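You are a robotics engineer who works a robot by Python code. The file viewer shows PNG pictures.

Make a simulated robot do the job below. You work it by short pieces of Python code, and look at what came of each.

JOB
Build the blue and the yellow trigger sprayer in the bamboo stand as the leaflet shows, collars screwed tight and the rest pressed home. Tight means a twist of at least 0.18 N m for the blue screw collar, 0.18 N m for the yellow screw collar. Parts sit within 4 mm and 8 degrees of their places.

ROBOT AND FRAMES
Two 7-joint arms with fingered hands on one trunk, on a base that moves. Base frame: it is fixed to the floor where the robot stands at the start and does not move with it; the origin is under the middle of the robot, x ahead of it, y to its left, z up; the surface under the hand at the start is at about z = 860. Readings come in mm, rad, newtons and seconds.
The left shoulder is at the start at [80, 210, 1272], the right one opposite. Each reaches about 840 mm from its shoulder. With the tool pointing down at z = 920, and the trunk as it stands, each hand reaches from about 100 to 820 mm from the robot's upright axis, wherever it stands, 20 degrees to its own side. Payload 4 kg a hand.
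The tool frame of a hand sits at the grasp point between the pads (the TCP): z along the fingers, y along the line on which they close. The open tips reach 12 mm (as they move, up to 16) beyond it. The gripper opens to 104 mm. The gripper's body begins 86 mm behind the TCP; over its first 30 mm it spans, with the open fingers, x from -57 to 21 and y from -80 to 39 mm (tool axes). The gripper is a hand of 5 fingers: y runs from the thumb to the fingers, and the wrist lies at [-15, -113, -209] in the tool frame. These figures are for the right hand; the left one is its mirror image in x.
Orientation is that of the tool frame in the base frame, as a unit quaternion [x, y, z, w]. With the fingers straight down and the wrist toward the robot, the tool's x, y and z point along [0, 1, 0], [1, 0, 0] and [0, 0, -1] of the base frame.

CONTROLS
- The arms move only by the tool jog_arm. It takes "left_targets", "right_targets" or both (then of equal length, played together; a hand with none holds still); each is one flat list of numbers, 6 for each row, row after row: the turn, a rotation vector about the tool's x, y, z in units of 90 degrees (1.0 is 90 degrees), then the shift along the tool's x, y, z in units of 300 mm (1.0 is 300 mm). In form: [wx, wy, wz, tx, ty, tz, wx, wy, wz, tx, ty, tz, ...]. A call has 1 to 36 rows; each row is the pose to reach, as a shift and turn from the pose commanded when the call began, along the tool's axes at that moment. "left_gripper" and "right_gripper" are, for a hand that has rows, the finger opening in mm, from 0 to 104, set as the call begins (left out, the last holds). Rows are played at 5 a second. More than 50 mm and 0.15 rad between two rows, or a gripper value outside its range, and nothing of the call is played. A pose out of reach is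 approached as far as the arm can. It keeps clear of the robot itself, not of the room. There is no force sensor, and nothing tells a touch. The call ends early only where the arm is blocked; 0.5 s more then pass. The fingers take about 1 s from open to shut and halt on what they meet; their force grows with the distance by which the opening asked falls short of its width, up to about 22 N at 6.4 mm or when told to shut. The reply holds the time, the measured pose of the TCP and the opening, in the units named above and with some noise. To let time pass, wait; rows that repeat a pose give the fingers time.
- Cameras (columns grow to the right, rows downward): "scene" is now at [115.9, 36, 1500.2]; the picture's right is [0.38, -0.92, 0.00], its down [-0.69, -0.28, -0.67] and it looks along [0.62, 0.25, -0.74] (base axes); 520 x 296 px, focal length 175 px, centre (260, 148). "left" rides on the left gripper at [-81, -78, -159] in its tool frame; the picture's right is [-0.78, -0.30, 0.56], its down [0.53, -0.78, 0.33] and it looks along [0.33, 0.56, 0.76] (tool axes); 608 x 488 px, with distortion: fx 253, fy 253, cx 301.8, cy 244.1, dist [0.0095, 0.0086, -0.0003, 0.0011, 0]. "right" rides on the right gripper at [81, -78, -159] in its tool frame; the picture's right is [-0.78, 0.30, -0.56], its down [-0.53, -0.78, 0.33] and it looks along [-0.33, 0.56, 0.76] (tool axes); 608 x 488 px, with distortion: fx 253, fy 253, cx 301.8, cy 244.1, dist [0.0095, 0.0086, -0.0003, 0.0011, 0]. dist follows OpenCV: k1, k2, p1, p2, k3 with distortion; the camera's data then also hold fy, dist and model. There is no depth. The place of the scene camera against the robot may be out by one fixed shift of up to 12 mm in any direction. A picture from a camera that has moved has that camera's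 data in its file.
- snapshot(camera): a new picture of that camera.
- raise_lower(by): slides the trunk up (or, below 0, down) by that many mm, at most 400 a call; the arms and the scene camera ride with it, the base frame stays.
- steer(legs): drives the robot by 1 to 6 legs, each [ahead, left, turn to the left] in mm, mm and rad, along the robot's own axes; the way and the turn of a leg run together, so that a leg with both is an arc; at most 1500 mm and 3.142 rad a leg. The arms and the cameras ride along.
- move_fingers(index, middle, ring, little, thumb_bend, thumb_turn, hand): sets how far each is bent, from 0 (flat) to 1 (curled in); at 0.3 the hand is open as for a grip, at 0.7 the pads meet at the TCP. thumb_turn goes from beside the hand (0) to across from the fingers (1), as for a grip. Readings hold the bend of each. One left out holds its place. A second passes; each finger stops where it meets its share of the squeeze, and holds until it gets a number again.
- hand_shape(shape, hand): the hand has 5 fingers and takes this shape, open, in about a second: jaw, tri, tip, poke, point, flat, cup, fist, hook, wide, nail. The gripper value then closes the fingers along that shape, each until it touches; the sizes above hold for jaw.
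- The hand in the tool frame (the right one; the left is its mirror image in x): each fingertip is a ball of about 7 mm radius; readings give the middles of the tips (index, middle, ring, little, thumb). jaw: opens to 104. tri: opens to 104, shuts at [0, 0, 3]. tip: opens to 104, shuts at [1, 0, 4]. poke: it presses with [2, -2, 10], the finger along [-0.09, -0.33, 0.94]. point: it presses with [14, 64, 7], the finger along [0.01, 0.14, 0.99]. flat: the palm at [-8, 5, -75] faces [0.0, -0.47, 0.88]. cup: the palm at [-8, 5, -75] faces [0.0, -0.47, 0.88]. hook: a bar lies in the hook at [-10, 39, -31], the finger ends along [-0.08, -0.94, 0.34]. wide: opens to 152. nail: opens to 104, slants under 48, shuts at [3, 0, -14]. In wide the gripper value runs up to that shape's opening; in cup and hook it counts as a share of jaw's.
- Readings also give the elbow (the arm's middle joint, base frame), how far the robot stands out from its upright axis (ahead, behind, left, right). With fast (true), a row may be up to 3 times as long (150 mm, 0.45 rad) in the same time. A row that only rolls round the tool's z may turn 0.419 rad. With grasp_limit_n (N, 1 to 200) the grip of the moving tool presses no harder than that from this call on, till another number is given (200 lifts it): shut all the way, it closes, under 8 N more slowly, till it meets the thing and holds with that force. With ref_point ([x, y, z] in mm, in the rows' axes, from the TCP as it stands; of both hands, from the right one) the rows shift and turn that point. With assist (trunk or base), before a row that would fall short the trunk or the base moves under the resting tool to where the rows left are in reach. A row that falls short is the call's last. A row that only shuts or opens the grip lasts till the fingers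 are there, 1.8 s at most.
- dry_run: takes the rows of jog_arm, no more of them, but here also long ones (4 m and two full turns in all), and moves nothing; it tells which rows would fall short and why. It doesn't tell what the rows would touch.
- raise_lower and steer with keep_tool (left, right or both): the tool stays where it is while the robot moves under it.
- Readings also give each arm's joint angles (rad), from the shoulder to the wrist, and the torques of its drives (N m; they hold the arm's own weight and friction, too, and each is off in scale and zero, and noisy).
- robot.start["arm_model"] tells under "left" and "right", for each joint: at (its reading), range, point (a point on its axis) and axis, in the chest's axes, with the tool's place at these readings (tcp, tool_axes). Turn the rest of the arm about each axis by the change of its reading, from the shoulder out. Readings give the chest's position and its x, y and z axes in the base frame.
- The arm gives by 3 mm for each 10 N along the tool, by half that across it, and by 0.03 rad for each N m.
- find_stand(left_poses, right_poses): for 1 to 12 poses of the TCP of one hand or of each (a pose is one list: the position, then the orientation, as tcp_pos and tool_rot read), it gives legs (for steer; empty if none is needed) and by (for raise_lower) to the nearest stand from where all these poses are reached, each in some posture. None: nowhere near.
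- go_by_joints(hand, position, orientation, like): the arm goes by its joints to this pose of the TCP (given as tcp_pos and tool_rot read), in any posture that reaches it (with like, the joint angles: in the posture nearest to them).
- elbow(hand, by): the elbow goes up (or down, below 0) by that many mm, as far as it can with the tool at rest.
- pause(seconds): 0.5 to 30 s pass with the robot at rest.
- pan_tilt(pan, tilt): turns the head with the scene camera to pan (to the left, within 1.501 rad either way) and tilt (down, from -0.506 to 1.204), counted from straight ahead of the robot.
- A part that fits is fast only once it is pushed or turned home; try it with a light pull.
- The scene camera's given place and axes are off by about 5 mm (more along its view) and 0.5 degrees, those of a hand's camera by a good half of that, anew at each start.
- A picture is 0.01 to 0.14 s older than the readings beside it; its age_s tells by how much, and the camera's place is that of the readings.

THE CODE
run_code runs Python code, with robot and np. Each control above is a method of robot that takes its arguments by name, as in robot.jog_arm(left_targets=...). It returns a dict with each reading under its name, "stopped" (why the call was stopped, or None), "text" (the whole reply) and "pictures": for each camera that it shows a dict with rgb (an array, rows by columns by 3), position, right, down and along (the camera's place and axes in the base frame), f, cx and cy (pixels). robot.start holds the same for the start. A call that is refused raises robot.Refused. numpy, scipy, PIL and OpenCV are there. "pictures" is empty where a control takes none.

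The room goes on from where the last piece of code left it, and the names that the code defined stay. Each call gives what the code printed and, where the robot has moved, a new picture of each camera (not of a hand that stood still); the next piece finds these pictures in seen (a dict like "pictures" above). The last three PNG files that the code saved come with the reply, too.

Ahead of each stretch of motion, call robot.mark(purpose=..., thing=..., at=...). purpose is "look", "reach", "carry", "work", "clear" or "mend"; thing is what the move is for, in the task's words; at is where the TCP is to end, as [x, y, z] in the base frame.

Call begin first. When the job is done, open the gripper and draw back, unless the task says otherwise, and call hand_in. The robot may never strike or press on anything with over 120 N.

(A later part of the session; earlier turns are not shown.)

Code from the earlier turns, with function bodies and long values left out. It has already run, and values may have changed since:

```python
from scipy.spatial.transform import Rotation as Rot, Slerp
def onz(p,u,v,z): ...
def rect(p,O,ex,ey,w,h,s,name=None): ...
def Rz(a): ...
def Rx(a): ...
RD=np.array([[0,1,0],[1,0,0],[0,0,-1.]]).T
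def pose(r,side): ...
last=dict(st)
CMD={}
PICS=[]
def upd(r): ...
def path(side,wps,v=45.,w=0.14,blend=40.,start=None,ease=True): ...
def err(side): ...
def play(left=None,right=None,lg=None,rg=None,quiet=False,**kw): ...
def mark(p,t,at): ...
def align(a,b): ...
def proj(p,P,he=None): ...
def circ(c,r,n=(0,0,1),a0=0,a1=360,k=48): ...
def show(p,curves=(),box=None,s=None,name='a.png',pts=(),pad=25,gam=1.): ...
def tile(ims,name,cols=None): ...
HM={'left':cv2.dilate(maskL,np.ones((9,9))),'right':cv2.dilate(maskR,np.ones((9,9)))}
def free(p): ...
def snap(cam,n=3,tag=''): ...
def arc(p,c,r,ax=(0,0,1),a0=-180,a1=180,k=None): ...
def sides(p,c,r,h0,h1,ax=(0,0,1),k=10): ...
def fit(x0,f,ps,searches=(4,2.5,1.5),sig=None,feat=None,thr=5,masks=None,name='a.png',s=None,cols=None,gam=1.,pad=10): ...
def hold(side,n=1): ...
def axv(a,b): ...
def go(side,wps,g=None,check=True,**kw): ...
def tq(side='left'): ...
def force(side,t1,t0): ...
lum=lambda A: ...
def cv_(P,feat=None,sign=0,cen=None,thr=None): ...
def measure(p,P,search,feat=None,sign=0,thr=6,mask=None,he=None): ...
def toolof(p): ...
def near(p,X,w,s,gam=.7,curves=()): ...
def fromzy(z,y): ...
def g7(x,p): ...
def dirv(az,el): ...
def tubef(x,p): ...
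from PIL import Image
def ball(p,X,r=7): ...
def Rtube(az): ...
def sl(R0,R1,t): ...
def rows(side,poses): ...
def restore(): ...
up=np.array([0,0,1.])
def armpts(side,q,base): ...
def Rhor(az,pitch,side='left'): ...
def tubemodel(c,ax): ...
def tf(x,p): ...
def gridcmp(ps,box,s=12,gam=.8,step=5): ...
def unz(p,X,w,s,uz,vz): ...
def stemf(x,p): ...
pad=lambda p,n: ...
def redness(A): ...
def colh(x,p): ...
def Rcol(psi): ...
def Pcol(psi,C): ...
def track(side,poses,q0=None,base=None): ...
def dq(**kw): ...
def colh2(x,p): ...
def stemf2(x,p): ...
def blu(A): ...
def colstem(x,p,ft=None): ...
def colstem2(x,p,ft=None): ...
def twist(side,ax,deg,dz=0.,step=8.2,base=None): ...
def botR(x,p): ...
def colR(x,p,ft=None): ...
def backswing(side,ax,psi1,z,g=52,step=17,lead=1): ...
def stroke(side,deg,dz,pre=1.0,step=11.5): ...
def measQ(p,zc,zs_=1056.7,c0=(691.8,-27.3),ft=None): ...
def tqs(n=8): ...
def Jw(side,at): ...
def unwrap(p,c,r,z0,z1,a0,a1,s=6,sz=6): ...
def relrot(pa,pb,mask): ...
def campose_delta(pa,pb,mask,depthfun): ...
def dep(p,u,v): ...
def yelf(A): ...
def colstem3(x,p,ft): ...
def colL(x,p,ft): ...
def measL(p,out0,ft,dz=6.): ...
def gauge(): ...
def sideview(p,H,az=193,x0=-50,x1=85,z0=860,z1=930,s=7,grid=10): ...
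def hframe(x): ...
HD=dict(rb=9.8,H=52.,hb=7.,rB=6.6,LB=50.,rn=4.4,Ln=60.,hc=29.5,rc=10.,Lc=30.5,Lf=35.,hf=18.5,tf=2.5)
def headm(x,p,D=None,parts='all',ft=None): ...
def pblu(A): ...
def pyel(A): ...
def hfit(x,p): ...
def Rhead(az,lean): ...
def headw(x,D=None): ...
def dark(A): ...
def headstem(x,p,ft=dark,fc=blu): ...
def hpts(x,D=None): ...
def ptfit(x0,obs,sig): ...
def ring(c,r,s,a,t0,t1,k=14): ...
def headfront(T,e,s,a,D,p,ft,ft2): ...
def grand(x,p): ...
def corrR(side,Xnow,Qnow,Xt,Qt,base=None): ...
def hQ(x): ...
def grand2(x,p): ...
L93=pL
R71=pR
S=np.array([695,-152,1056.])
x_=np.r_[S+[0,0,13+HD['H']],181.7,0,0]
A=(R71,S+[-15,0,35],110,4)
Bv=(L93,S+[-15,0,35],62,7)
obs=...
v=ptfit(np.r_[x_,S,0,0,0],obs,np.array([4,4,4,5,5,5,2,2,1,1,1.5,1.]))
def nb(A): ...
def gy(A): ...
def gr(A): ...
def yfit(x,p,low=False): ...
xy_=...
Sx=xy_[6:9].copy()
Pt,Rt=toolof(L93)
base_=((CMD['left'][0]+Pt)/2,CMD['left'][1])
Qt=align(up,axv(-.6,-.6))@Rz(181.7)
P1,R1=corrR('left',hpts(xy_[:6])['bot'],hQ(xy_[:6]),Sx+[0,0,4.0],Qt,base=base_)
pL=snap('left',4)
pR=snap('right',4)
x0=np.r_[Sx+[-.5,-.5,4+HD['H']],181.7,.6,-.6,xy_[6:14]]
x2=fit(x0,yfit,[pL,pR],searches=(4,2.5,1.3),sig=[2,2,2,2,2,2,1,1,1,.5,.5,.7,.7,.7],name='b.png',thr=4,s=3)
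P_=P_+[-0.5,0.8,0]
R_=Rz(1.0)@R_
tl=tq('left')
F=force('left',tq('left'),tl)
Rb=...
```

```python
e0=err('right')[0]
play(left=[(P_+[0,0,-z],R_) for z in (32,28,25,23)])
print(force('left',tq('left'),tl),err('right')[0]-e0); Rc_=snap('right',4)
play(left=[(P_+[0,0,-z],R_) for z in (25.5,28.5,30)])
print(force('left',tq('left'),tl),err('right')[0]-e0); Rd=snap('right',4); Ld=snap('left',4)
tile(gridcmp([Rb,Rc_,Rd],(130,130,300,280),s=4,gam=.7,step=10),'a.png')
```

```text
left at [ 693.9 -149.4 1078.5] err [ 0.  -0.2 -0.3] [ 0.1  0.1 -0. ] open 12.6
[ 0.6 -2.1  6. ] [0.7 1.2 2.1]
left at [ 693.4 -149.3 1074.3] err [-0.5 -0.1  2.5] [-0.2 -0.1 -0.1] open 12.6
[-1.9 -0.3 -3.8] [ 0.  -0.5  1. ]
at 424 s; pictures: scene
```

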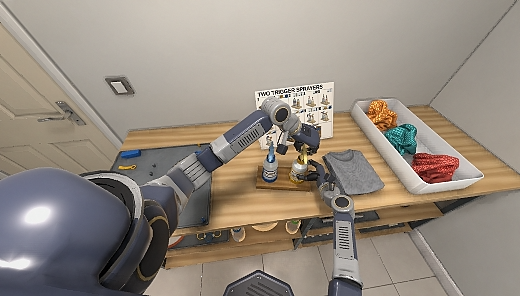

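View /workdir/runs/start0/a.png

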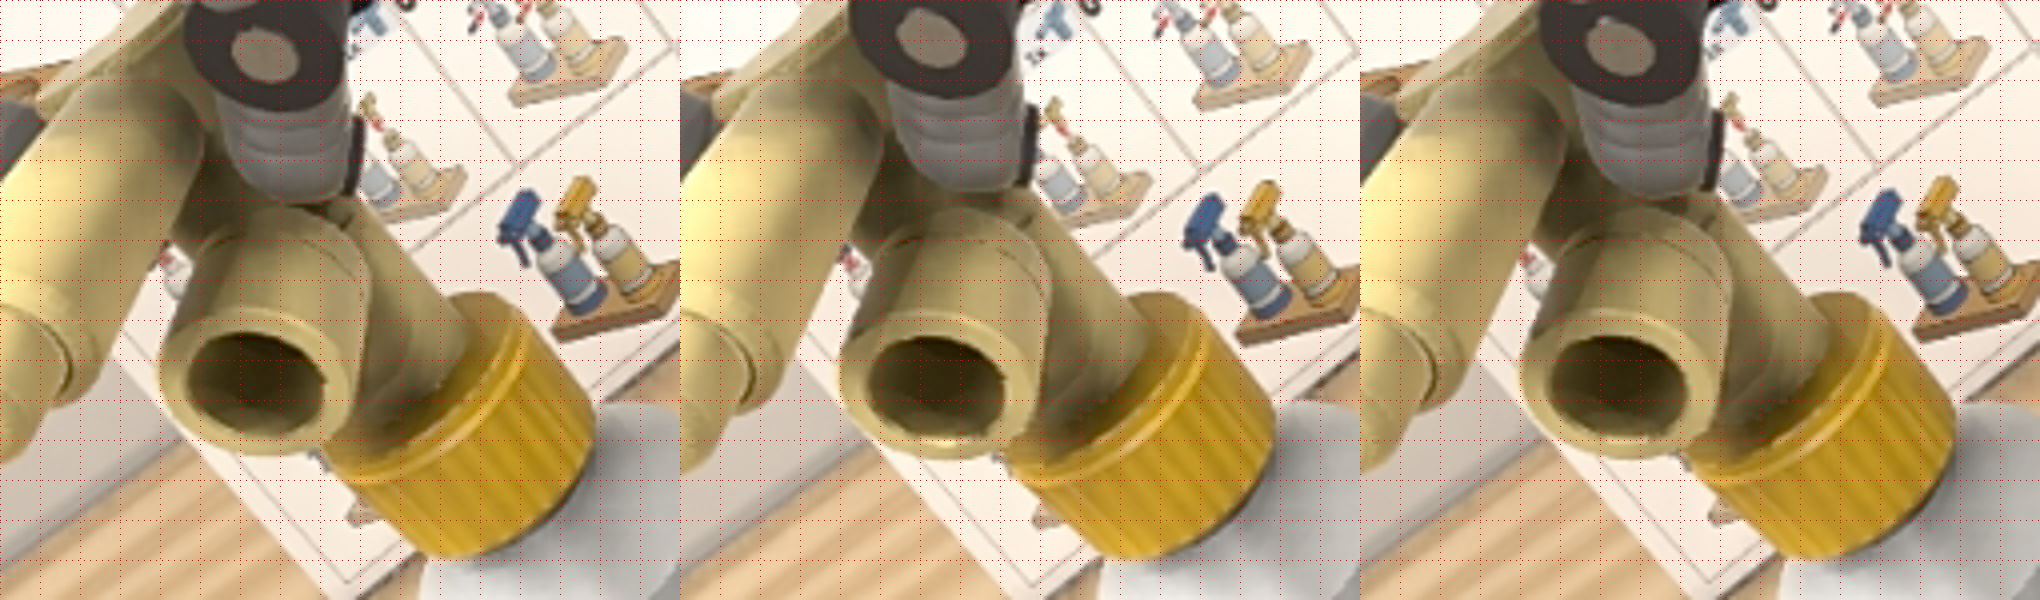

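```python
def views(X,maxd=330,m=25):
    o=[]
    for p in PICS:
        if p['cam']=='scene': continue
        d=np.array(X,float)-p['position']; q=proj(p,X)[0]
        if d@p['along']>0 and m<q[0]<608-m and m<q[1]<488-m and np.linalg.norm(d)<maxd and HM[p['cam']][int(q[1]),int(q[0])]==0:
            o.append((p['id'],int(np.linalg.norm(d)),int(np.degrees(np.arctan2(-d[1],-d[0]))),int(np.degrees(np.arcsin(-d[2]/np.linalg.norm(d))))))
    return o
for n,X in dict(pb=[476,218,878],py=[860,365,878],nb=[528,474,875],ny=[787,320,875],tb=[822,338,870],ty=[698,685,870]).items(): print(n,views(X,m=10,maxd=380))
```

```text
pb [(28, 228, 40, 78), (30, 188, 38, 76), (233, 315, 92, 35), (237, 328, 92, 38)]
py [(66, 190, -95, 74), (68, 165, -93, 73), (69, 165, -93, 73), (70, 210, -92, 76), (84, 364, -156, 35), (85, 316, -156, 21), (86, 314, -156, 21), (87, 325, -156, 25), (88, 324, -156, 25), (113, 268, -152, 26), (116, 257, -154, 21), (117, 254, -154, 21), (118, 274, -154, 30), (122, 230, -158, 37), (123, 219, -159, 32), (124, 220, -159, 32), (125, 237, -159, 38), (135, 218, -148, 69), (137, 185, -152, 62), (139, 185, -152, 62), (141, 222, -153, 66), (182, 320, -145, 38), (184, 303, -145, 32)]
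nb [(28, 322, -94, 44), (30, 295, -94, 38), (31, 295, -94, 39), (39, 340, -159, 79), (40, 303, -159, 77), (79, 188, 51, 82), (84, 318, -74, 42), (85, 262, -74, 27), (86, 262, -74, 26), (87, 276, -74, 30), (88, 276, -74, 30), (214, 228, 131, 54), (216, 201, 131, 49), (217, 201, 131, 49), (218, 240, 131, 57), (233, 198, -179, 70), (235, 167, 177, 67), (236, 167, 177, 67), (237, 215, 177, 73)]
ny [(28, 366, -165, 38), (30, 342, -164, 32), (31, 342, -164, 32), (66, 199, -3, 69), (68, 176, -1, 66), (69, 176, -1, 66), (70, 219, -2, 71), (84, 302, -160, 45), (85, 241, -160, 29), (86, 239, -159, 29), (87, 253, -159, 33), (88, 252, -159, 34), (113, 197, -155, 37), (116, 182, -157, 31), (117, 180, -158, 32), (118, 207, -157, 42), (122, 174, -167, 55), (123, 158, -168, 49), (124, 159, -168, 49), (125, 183, -168, 55), (135, 208, 33, 87), (137, 167, 119, 87), (139, 167, 119, 87), (141, 206, 144, 87), (182, 261, -143, 50), (184, 237, -143, 44)]
tb [(30, 377, -163, 30), (31, 377, -163, 30), (66, 196, -33, 78), (68, 171, -29, 76), (69, 171, -29, 76), (70, 216, -30, 78), (84, 333, -158, 41), (85, 278, -159, 26), (86, 276, -158, 26), (87, 288, -158, 30), (88, 288, -158, 30), (113, 232, -154, 32), (116, 218, -156, 27), (117, 216, -156, 27), (118, 240, -156, 37), (122, 202, -163, 47), (123, 189, -164, 41), (124, 189, -164, 41), (125, 210, -164, 48), (135, 215, -155, 82), (137, 176, -161, 76), (139, 177, -161, 76), (141, 216, -162, 78), (182, 291, -145, 45), (184, 269, -145, 39)]
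ty [(218, 348, -155, 36)]
at 424 s; pictures: none, as the robot has not moved
```

```python
def sv(p,X,az,x0,x1,z0=860,z1=900,s=14,grid=5):
    e=dirv(az,0); O=np.r_[X[:2],z1]+e*x0
    im=rect(p,O,e,np.array([0,0,-1.]),x1-x0,z1-z0,s).copy()
    for x in range(int(np.ceil(x0/grid))*grid,x1,grid): im[::5,int((x-x0)*s)]=(255,0,0) if x else (0,255,0)
    for z in range(int(np.ceil(z0/grid))*grid+grid,z1+1,grid): im[min(int((z1-z)*s),im.shape[0]-1),::5]=(255,0,0) if z!=880 else (0,255,0)
    return im
def tv(p,X,az,x0,x1,w,z,s=12,grid=5):
    e=dirv(az,0); f=dirv(az-90,0); O=np.r_[X[:2],z]+e*x0-f*w
    im=rect(p,O,e,f,x1-x0,2*w,s).copy()
    for x in range(int(np.ceil(x0/grid))*grid,x1,grid): im[::5,int((x-x0)*s)]=(255,0,0) if x else (0,255,0)
    for y in range(-w//grid*grid+grid,w,grid): im[int((y+w)*s),::5]=(255,0,0) if y else (0,255,0)
    return im
PY=np.array([860,365,891.]); NY=np.array([787,320,884.]); TB=np.array([811,366,872.])
tile([sv(PICS[123],PY,-69,-20,20),sv(PICS[117],PY,-64,-20,20),sv(PICS[117],NY,-68,-20,20),sv(PICS[123],NY,-78,-20,20),near(PICS[137],PY-[0,0,12],20,14),near(PICS[235],[528,474,876],20,14)],'a.png',3)
tile([sv(PICS[117],TB,-69,-15,75,s=11),sv(PICS[123],TB,-69,-15,75,s=11),tv(PICS[68],TB,-69,-15,75,18,871,s=11),tv(PICS[137],TB,-69,-15,75,18,871,s=11)],'b.png',2)
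```

```text
at 424 s; pictures: a.png, b.png
```

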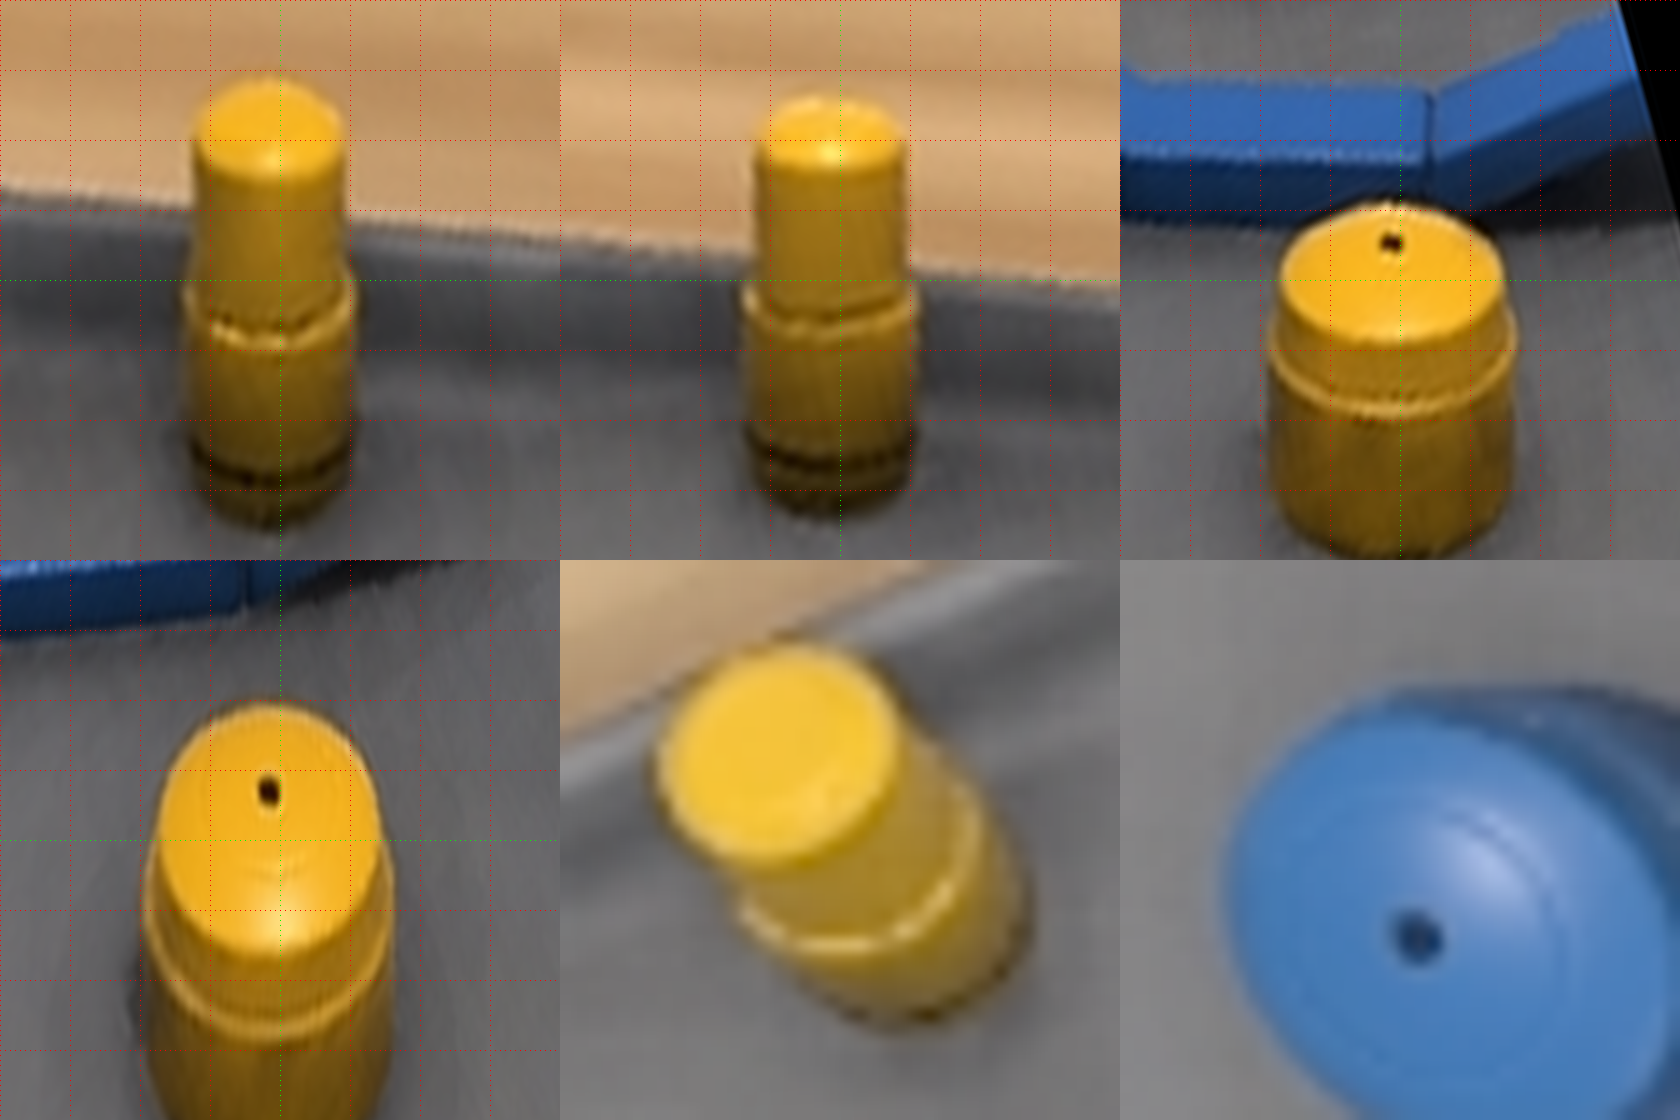

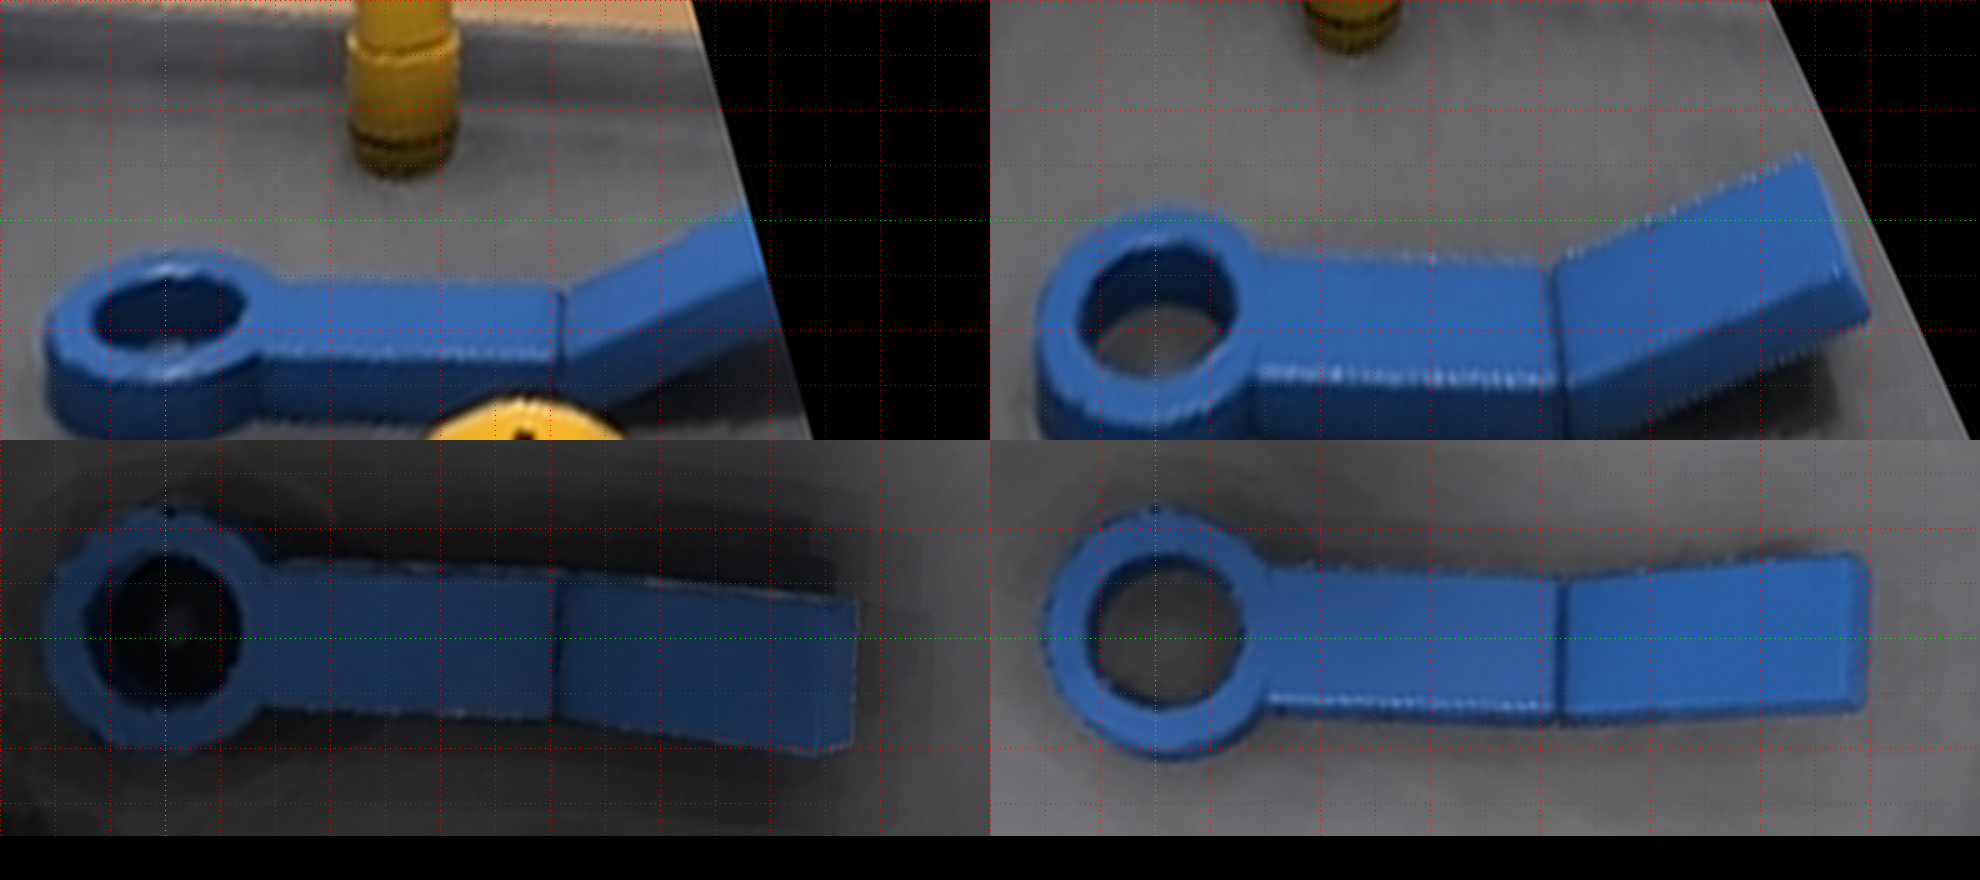

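```python
PD=dict(L=25.5,r1=5.35,r2=6.0,h=12.2)
def pist(x,p,ft=None,D=None,ax=None):
    D=D or PD; T=np.array(x[:3]); a=axv(x[3],x[4]) if ax is None else ax; m=T-a*12
    return [cv_(q,ft,-1,m) for q in sides(p,T,D['r1'],-8,-2,a,k=5)+sides(p,T,D['r2'],-21,-14,a,k=5)]+[cv_(arc(p,T-a*.5,D['r1']-.3,a,a0=110,a1=250),ft,-1,m),cv_(arc(p,T-a*D['L'],D['r2']-1,a,a0=-60,a1=60),ft,-1,m)]
def sat(A):
    A=np.asarray(A,float); return (A[...,0]-A[...,2])/(A[...,0]+A[...,2]+15)*250
xp=fit([860,365.7,891,0,0],lambda x,p:pist(x,p,sat),[PICS[i] for i in (68,123,117,137,135,122)],searches=(3,2,1.3),sig=[3,3,2,.1,.1],name='a.png')
LAM=35
def Rpick(psi,lam): return Rz(psi)@Rx(-lam)@RD
def Rins(lam,az=1.7): return fromzy(dirv(az,-lam),dirv(az-90,0))
print(Rpick(55,LAM).T@-up,Rins(LAM).T@dirv(1.7,0))
HY2=np.array([695,-152,1084.5]); HB2=np.array([691.5,-28,1084.3])
Rb_=Rz(91.7)@RD
PL,RL=CMD['left']; PR,RR=CMD['right']
for psi in (60,45,30):
    Rk=Rpick(psi,LAM); Pk=xp[:3]-[0,0,4]-Rk@np.array([0,0,4.])
    Ri=Rins(LAM); Pi=HY2+[-31.3-40,-2,-28]
    pl=path('left',[(PL+[-6,0,50],RL,22),(np.array([720,0,1135.]),sl(RL,Rk,.3)),(np.array([830,330,1000.]),sl(RL,Rk,.9)),(Pk+[0,0,30],Rk),(Pk,Rk)])
    p2=path('left',[(Pk+[-5,0,50],Rk),(np.array([640,150,1060.]),sl(Rk,Ri,.6)),(Pi+[-30,20,0],Ri),(Pi,Ri),(Pi+[35,0,0],Ri)],start=(Pk,Rk))
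    o=track('left',pl+p2); print(psi,len(pl),len(p2),o[len(pl)-1][0],o[-1][0],max(e for q,e in o),dq(left=pl+p2)[:250])
pr=path('right',[(PR-dirv(48,0)*80+[0,0,12],RR,25),(np.array([660,-240,1090.]),sl(RR,Rb_,.6)),(HY2+[0,-10,35],Rb_),(HY2+[0,0,-6],Rb_),(HY2+[0,0,35],Rb_),(HB2+[0,0,35],Rb_),(HB2+[0,0,-6],Rb_)])
o=track('right',pr); print(o[-1],dq(right=pr)[:300])
```

```text
fit [860.3 365.8 890.8  -0.    0. ] sd [0.2 0.1 0.2 0.1 0.1] med 0.22 n 205
[0.6 0.  0.8] [ 0.6 -0.   0.8]
60 24 24 [ 0.9  0.6 -0.3  0.8  0.1 -0.5  1. ] [ 1.6 -0.4 -1.8  1.8 -0.  -0.9 -1.6] 0.0004860456078088013 every row is in reach
45 22 23 [ 0.9  0.7 -0.4  0.7  0.7 -0.5  0.3] [ 1.5 -0.5 -1.7  1.8 -0.  -0.9 -1.7] 0.0004543124329963086 every row is in reach
30 21 21 [ 0.9  0.8 -0.3  0.4  1.1 -0.7 -0.3] [ 1.5 -0.5 -1.7  1.8 -0.  -0.9 -1.7] 0.000962149432658065 every row is in reach
(array([-0.5,  1.2,  0.1,  0.6,  0.5, -1.6, -1.4]), np.float64(4.5566001794682645e-05)) right hand would fall short: row 24, 25, 26, 27 (row 24: the arm would meet the other arm; short by 10.0 mm and 0.0 rad; the last pose is in reach with the trunk moved by -250.0 mm; with assist the robot looks for a place from which the rows are in reach)
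at 424 s; pictures: scene, a.png
```

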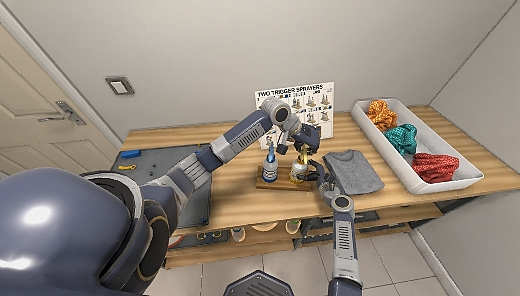

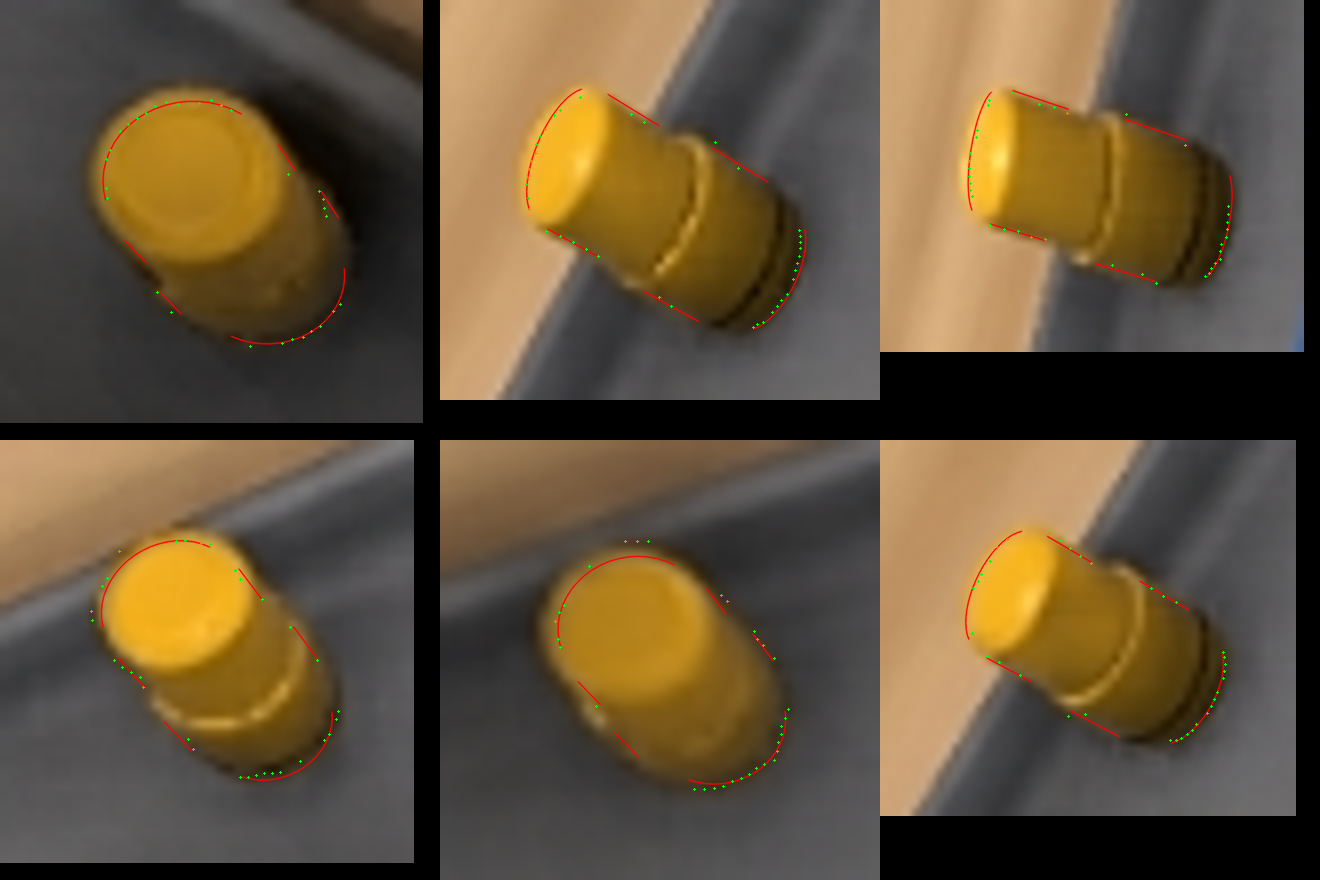

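```python
import inspect
print(CMD['left'][0],CMD['right'][0],xp,HY2,LAM)
PL,RL=CMD['left']; PR,RR=CMD['right']
Rp=Rpick(50,35); Ph=np.array(xp[:3])+np.array([0,0,62.])
pl1=hold('left',2)+path('left',[(PL+[0,0,50],None)],v=25,ease=True)
pl2=path('left',[((720,0,1135),sl(RL,Rp,.35)),((830,300,1030),sl(RL,Rp,.9)),(Ph,Rp)],start=pl1[-1])
print(len(pl1),len(pl2),dq(left=pl1+pl2))
Rb_=Rz(91.7)@RD
pr=hold('right',2)+path('right',[(PR-dirv(48,0)*80,None,30),((655,-245,1075),sl(RR,Rb_,.6)),((690,-185,1135),Rb_)])
print(len(pr)); print(np.degrees(Rot.from_matrix(RR.T@Rb_).magnitude()))
print(last['left_fingertips'],last['right_fingertips'])
```

```text
[ 693.9 -149.2 1071.8] [ 696.4 -152.8  957. ] [860.3 365.8 890.8  -0.    0. ] [ 695.  -152.  1084.5] 35
4 20 every row is in reach
23
131.48336787831036
[[-7.6, 14.3, 2.7], [9.7, 11.3, 3.0], [25.2, -3.7, -66.4], [37.1, -5.4, -70.3], [1.7, -12.9, 2.4]] [[9.7, 33.6, 4.5], [-9.1, 33.4, 4.1], [-24.5, -5.0, -64.5], [-37.6, -6.0, -69.5], [0.4, -37.9, 3.3]]
at 424 s; pictures: scene
```

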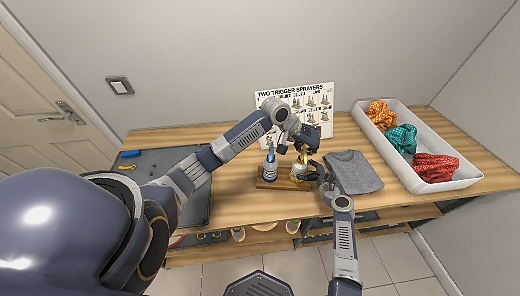

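```python
mark('clear','yellow head',PL+[0,0,50])
r=play(left=pl1,lg=36)
mark('reach','yellow piston',Ph)
print(dq(left=pl2,right=pr))
r=play(left=pl2,right=pr,rg=96)
print(last['right_fingertips'])
```

```text
left at [ 693.2 -149.5 1123. ] err [-0.7 -0.3  1.2] [-0.  -0.1  0.1] open 36.9
Traceback (most recent call last):
  File "code206", line 4, in <module>
    print(dq(left=pl2,right=pr))
          ~~^^^^^^^^^^^^^^^^^^^
  File "code142", line 9, in dq
    t=robot.dry_run(**a)['text']; return ' | '.join(l for l in t.split('\n') if 'fingertips at' not in l)
      ~~~~~~~~~~~~~^^^^^
Refused: give rows for one hand, or as many for the one as for the other
at 426 s; pictures: scene, left
```

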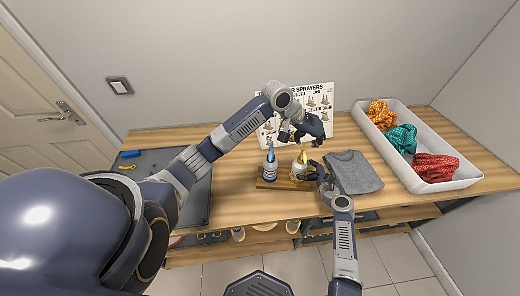

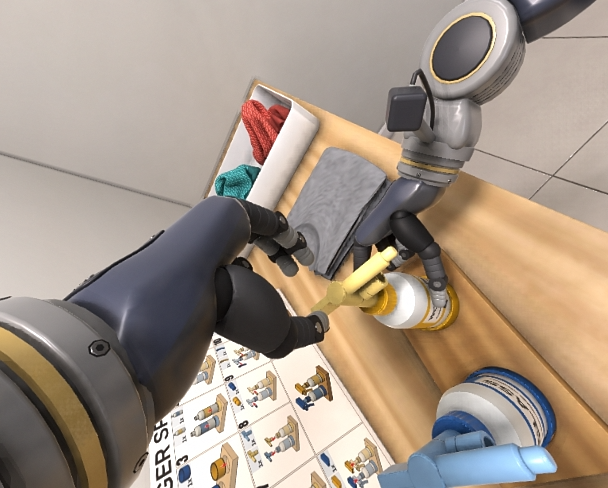

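```python
n=max(len(pl2),len(pr)); pl2p=pl2+[pl2[-1]]*(n-len(pl2)); prp=pr+[pr[-1]]*(n-len(pr))
t=dq(left=pl2p,right=prp); print(t)
if t.count('every row is in reach')>=1 and 'short' not in t:
    r=play(left=pl2p,right=prp,rg=96)
    print(last['right_fingertips'])
```

```text
every row is in reach
left at [860.6 365.9 953.2] err [0.3 0.1 0.4] [-0.2 -0.2 -0.1] open 36.9
right at [ 689.8 -184.7 1135. ] err [-0.2  0.3  0. ] [0. 0. 0.] open 93.4
[[9.7, 55.1, 4.5], [-7.6, 54.8, 4.0], [-24.3, -7.1, -56.5], [-35.7, -8.6, -62.7], [-0.1, -57.2, 2.3]]
at 431 s; pictures: scene, right, left
```

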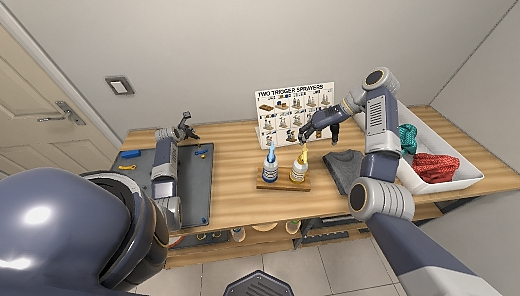

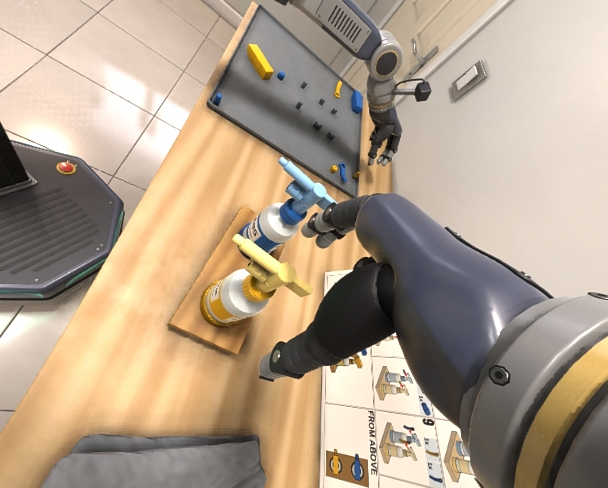

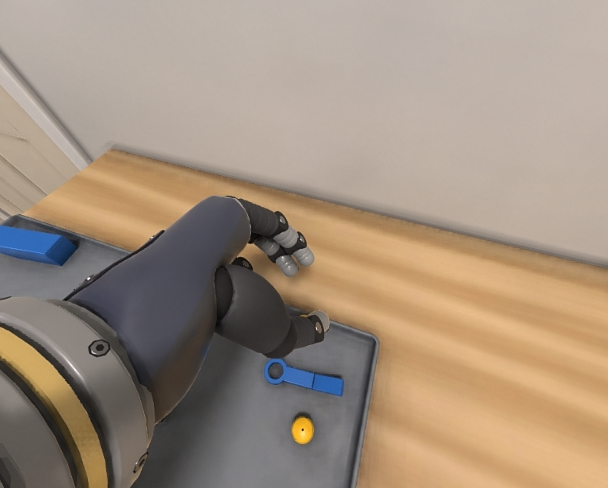

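```python
r=upd(robot.hand_shape(shape='tip',hand='left')); print(last['left_fingertips'],last['left_opening'])
L95=snap('left'); R73=snap('right')
print(PD,HD); print(L95['id'],R73['id'])
Image.fromarray(L95['rgb']).save('b.png')
show(L95,pist(xp,L95),pad=40,name='a.png',gam=.8)
P,R=pose(last,'left'); print(np.round(P+np.array(last['left_fingertips'])@R.T,1))
```

```text
[[0.4, 57.1, 3.2], [9.3, -4.0, -43.5], [24.9, -7.1, -56.1], [36.3, -8.8, -62.6], [-0.6, -59.1, 2.3]] 97.6
{'L': 25.5, 'r1': 5.35, 'r2': 6.0, 'h': 12.2} {'rb': 10.34306469886207, 'H': 51.17510064946259, 'hb': 6.035575900578564, 'rB': 6.5010801286138395, 'LB': 51.44587612505083, 'rn': 4.5337753701298915, 'Ln': 61.005260904135895, 'hc': 28.12592646103699, 'rc': 9.557111932528274, 'Lc': 31.311599140540345, 'Lf': 35, 'hf': 20, 'tf': 2.5}
247 248
a.png box (258, 271, 350, 369) scale 10
[[898.6 408.6 950.4]
 [833.  383.9 983.5]
 [815.8 394.5 984.8]
 [804.7 401.6 983.5]
 [823.9 319.6 951.8]]
at 433 s; pictures: scene, left, b.png, a.png
```

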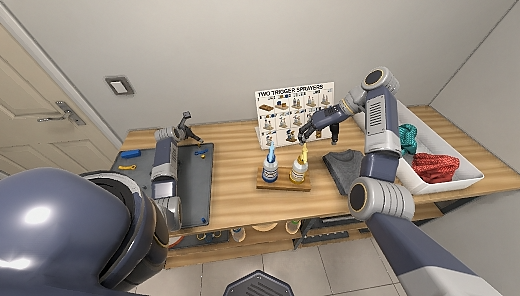

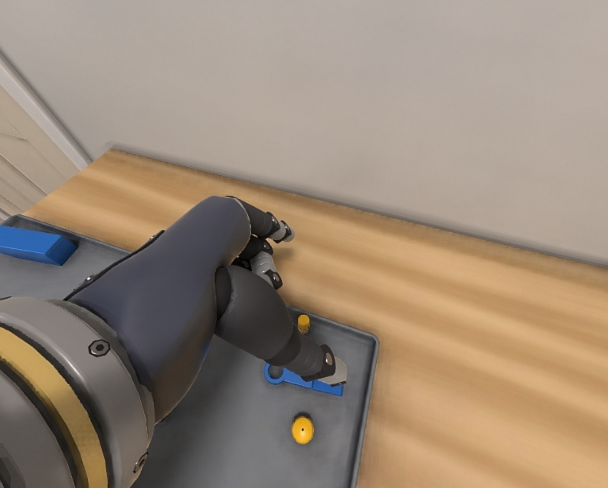

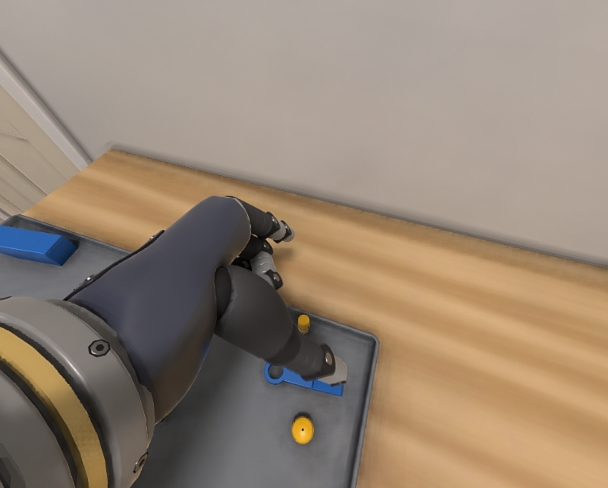

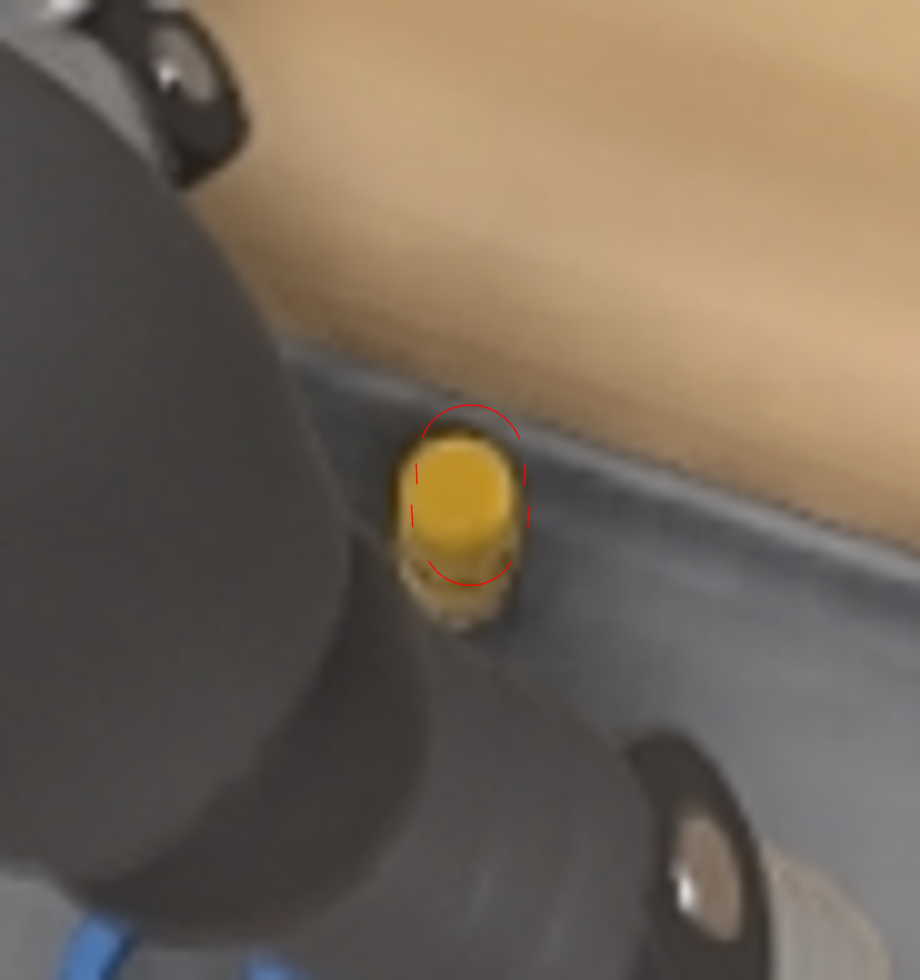

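```python
X0=onz(*unz(L95,np.array(xp[:3]),46,10,455,490)[0:1],*[0,0],890.8) if False else None
u=(258+45.5-.5+.05,271+49-.5+.05)
X0=onz(L95,*u,890.8); print(X0)
xp2=fit([*X0,0,0],lambda x,p:pist(x,p,yelf),[L95],searches=(2.5,1.5),sig=[5,5,.01,.001,.001],name='a.png',gam=.8)
```

```text
[856.5 365.1 890.8]
fit [858.5 363.9 890.8  -0.    0. ] sd [0.3 0.4 0.  0.  0. ] med 0.04 n 12
at 433 s; pictures: a.png
```

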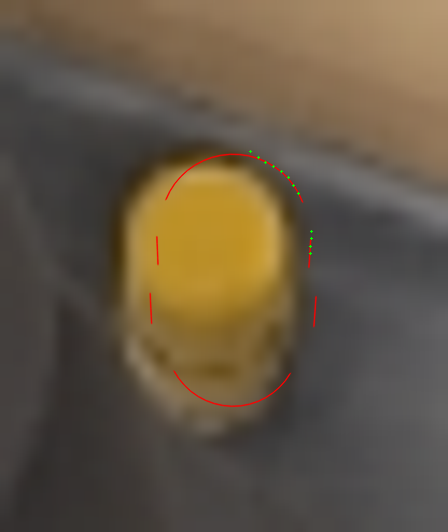

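```python
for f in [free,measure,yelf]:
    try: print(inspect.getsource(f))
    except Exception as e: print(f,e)
m=free(L95); print(type(m),getattr(m,'dtype',None),getattr(m,'shape',None), m.mean() if m is not None else None)
ALL=np.ones((488,608),bool) if m.dtype==bool else np.ones((488,608),m.dtype)*m.max()
xp2=fit([*X0,0,0],lambda x,p:pist(x,p,yelf),[L95],searches=(2,1.5),sig=[5,5,.01,.001,.001],name='a.png',gam=.8,masks=[ALL])
```

```text
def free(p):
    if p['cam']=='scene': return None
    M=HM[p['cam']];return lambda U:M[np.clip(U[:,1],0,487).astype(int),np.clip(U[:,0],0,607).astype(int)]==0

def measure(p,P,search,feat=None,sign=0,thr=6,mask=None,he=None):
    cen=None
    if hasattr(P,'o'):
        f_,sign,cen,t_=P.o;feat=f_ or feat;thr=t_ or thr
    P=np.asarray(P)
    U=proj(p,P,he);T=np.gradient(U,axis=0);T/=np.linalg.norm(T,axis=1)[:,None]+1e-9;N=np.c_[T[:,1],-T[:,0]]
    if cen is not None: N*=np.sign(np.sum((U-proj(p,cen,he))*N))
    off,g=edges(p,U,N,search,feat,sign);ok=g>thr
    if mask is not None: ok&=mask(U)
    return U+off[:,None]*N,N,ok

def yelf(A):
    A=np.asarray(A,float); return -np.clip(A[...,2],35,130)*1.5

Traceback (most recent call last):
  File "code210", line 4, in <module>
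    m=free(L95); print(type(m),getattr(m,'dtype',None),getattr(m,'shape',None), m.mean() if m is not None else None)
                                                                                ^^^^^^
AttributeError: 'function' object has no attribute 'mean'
at 433 s; pictures: none, as the robot has not moved
```

```python
def rb_(A):
    A=np.asarray(A,float); return (A[...,0]+A[...,1])/2-A[...,2]
def br_(A):
    A=np.asarray(A,float); return A[...,2]-A[...,0]
def pistL(x,p,ft=None):
    T=np.array(x[:3]); a=axv(x[3],x[4]); m=T-a*12
    return [cv_(q,ft,-1,m) for q in sides(p,T,5.35,-8,-1,a,k=5)+sides(p,T,6,-21,-14,a,k=5)]+[cv_(arc(p,T-a*.5,5.05,a,a0=95,a1=265),ft,-1,m),cv_(arc(p,T-a*25.5,5,a,a0=-60,a1=60),ft,-1,m)]
xp2=fit([*X0,0,0],lambda x,p:pistL(x,p,lum),[L95],searches=(1.5,1.2),sig=[5,5,.01,.001,.001],name='a.png',gam=.8,masks=[None])
xp3=fit([*X0,0,0],lambda x,p:pistL(x,p,rb_),[L95],searches=(1.5,1.2),sig=[5,5,.01,.001,.001],name='b.png',gam=.8,masks=[None])
```

```text
fit [856.9 365.2 890.8   0.    0. ] sd [0.2 0.2 0.  0.  0. ] med 0.23 n 47
fit [857.  365.2 890.8  -0.   -0. ] sd [0.2 0.2 0.  0.  0. ] med 0.09 n 42
at 433 s; pictures: a.png, b.png
```

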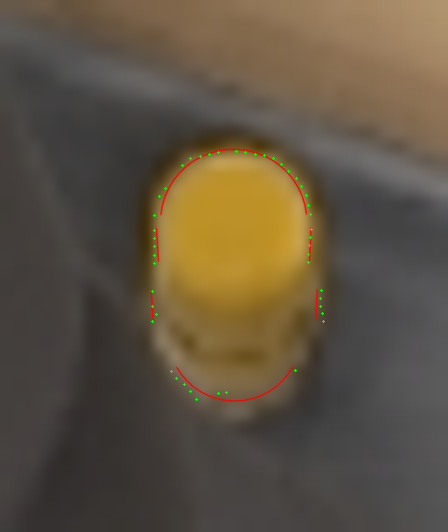

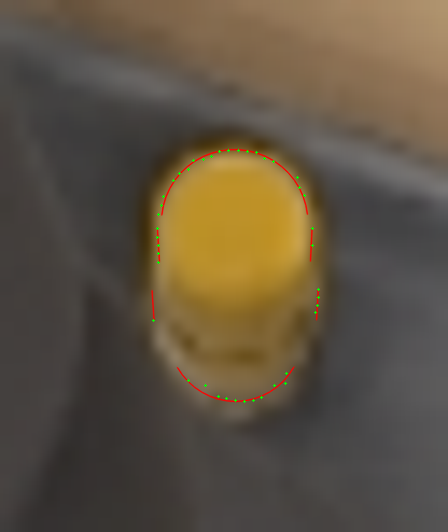

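```python
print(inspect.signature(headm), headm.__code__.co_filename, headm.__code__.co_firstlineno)
import linecache
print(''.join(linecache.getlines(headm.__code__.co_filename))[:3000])
hy0=np.array([*HY2,181.7,0,0]); hb0=np.array([*HB2,181.7,0,0])
tile([show(R73,headw(hy0),name=None,s=7,pad=15),show(R73,headw(hb0),name=None,s=7,pad=15)],'a.png')
```

```text
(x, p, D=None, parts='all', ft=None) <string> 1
at 433 s; pictures: a.png
```

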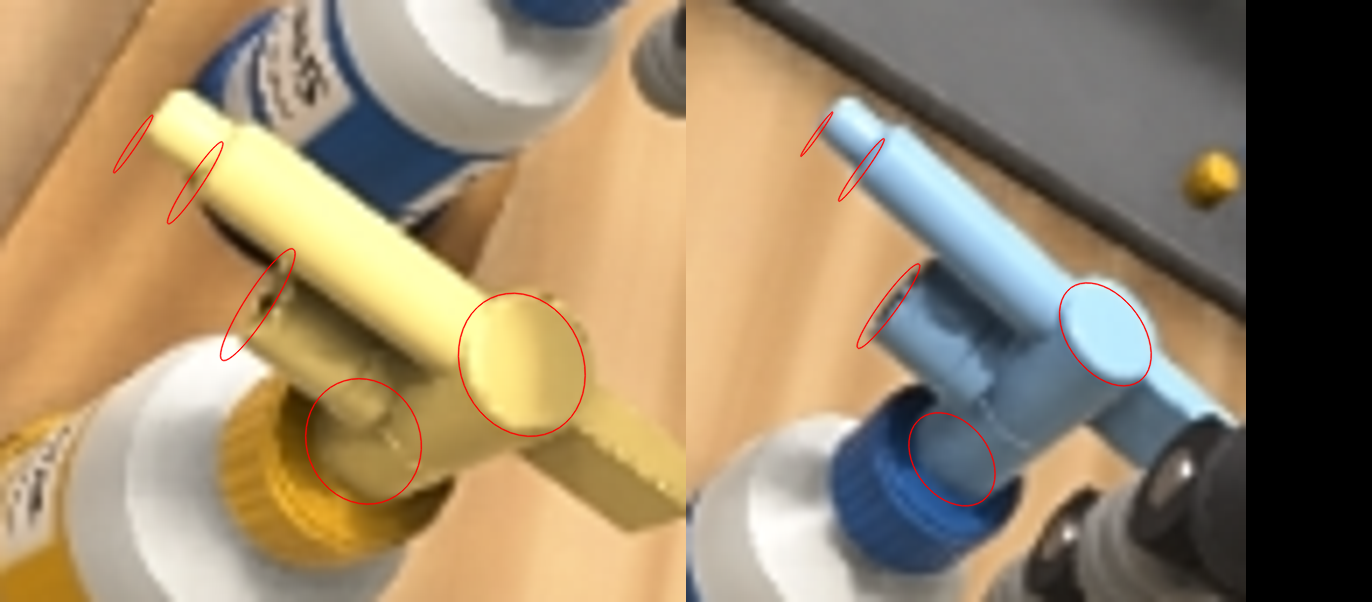

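```python
hy1=fit(hy0+[0,1,0,-3,0,0],lambda x,p:headm(x,p),[R73],searches=(4,2.5,1.5),sig=[4,4,.3,8,.5,.5],name='a.png',masks=[None])
hb1=fit(hb0+[0,1,0,-3,0,0],lambda x,p:headm(x,p),[R73],searches=(4,2.5,1.5),sig=[4,4,.3,8,.5,.5],name='b.png',masks=[None])
```

```text
fit [ 695.4 -151.3 1084.5  176.3   -0.     0. ] sd [0.3 0.3 0.3 0.5 0.5 0.5] med 0.14 n 55
fit [ 691.9  -25.8 1084.3  178.     0.    -3.2] sd [0.5 0.5 0.3 0.8 0.5 1.8] med 0.05 n 55
at 433 s; pictures: a.png, b.png
```

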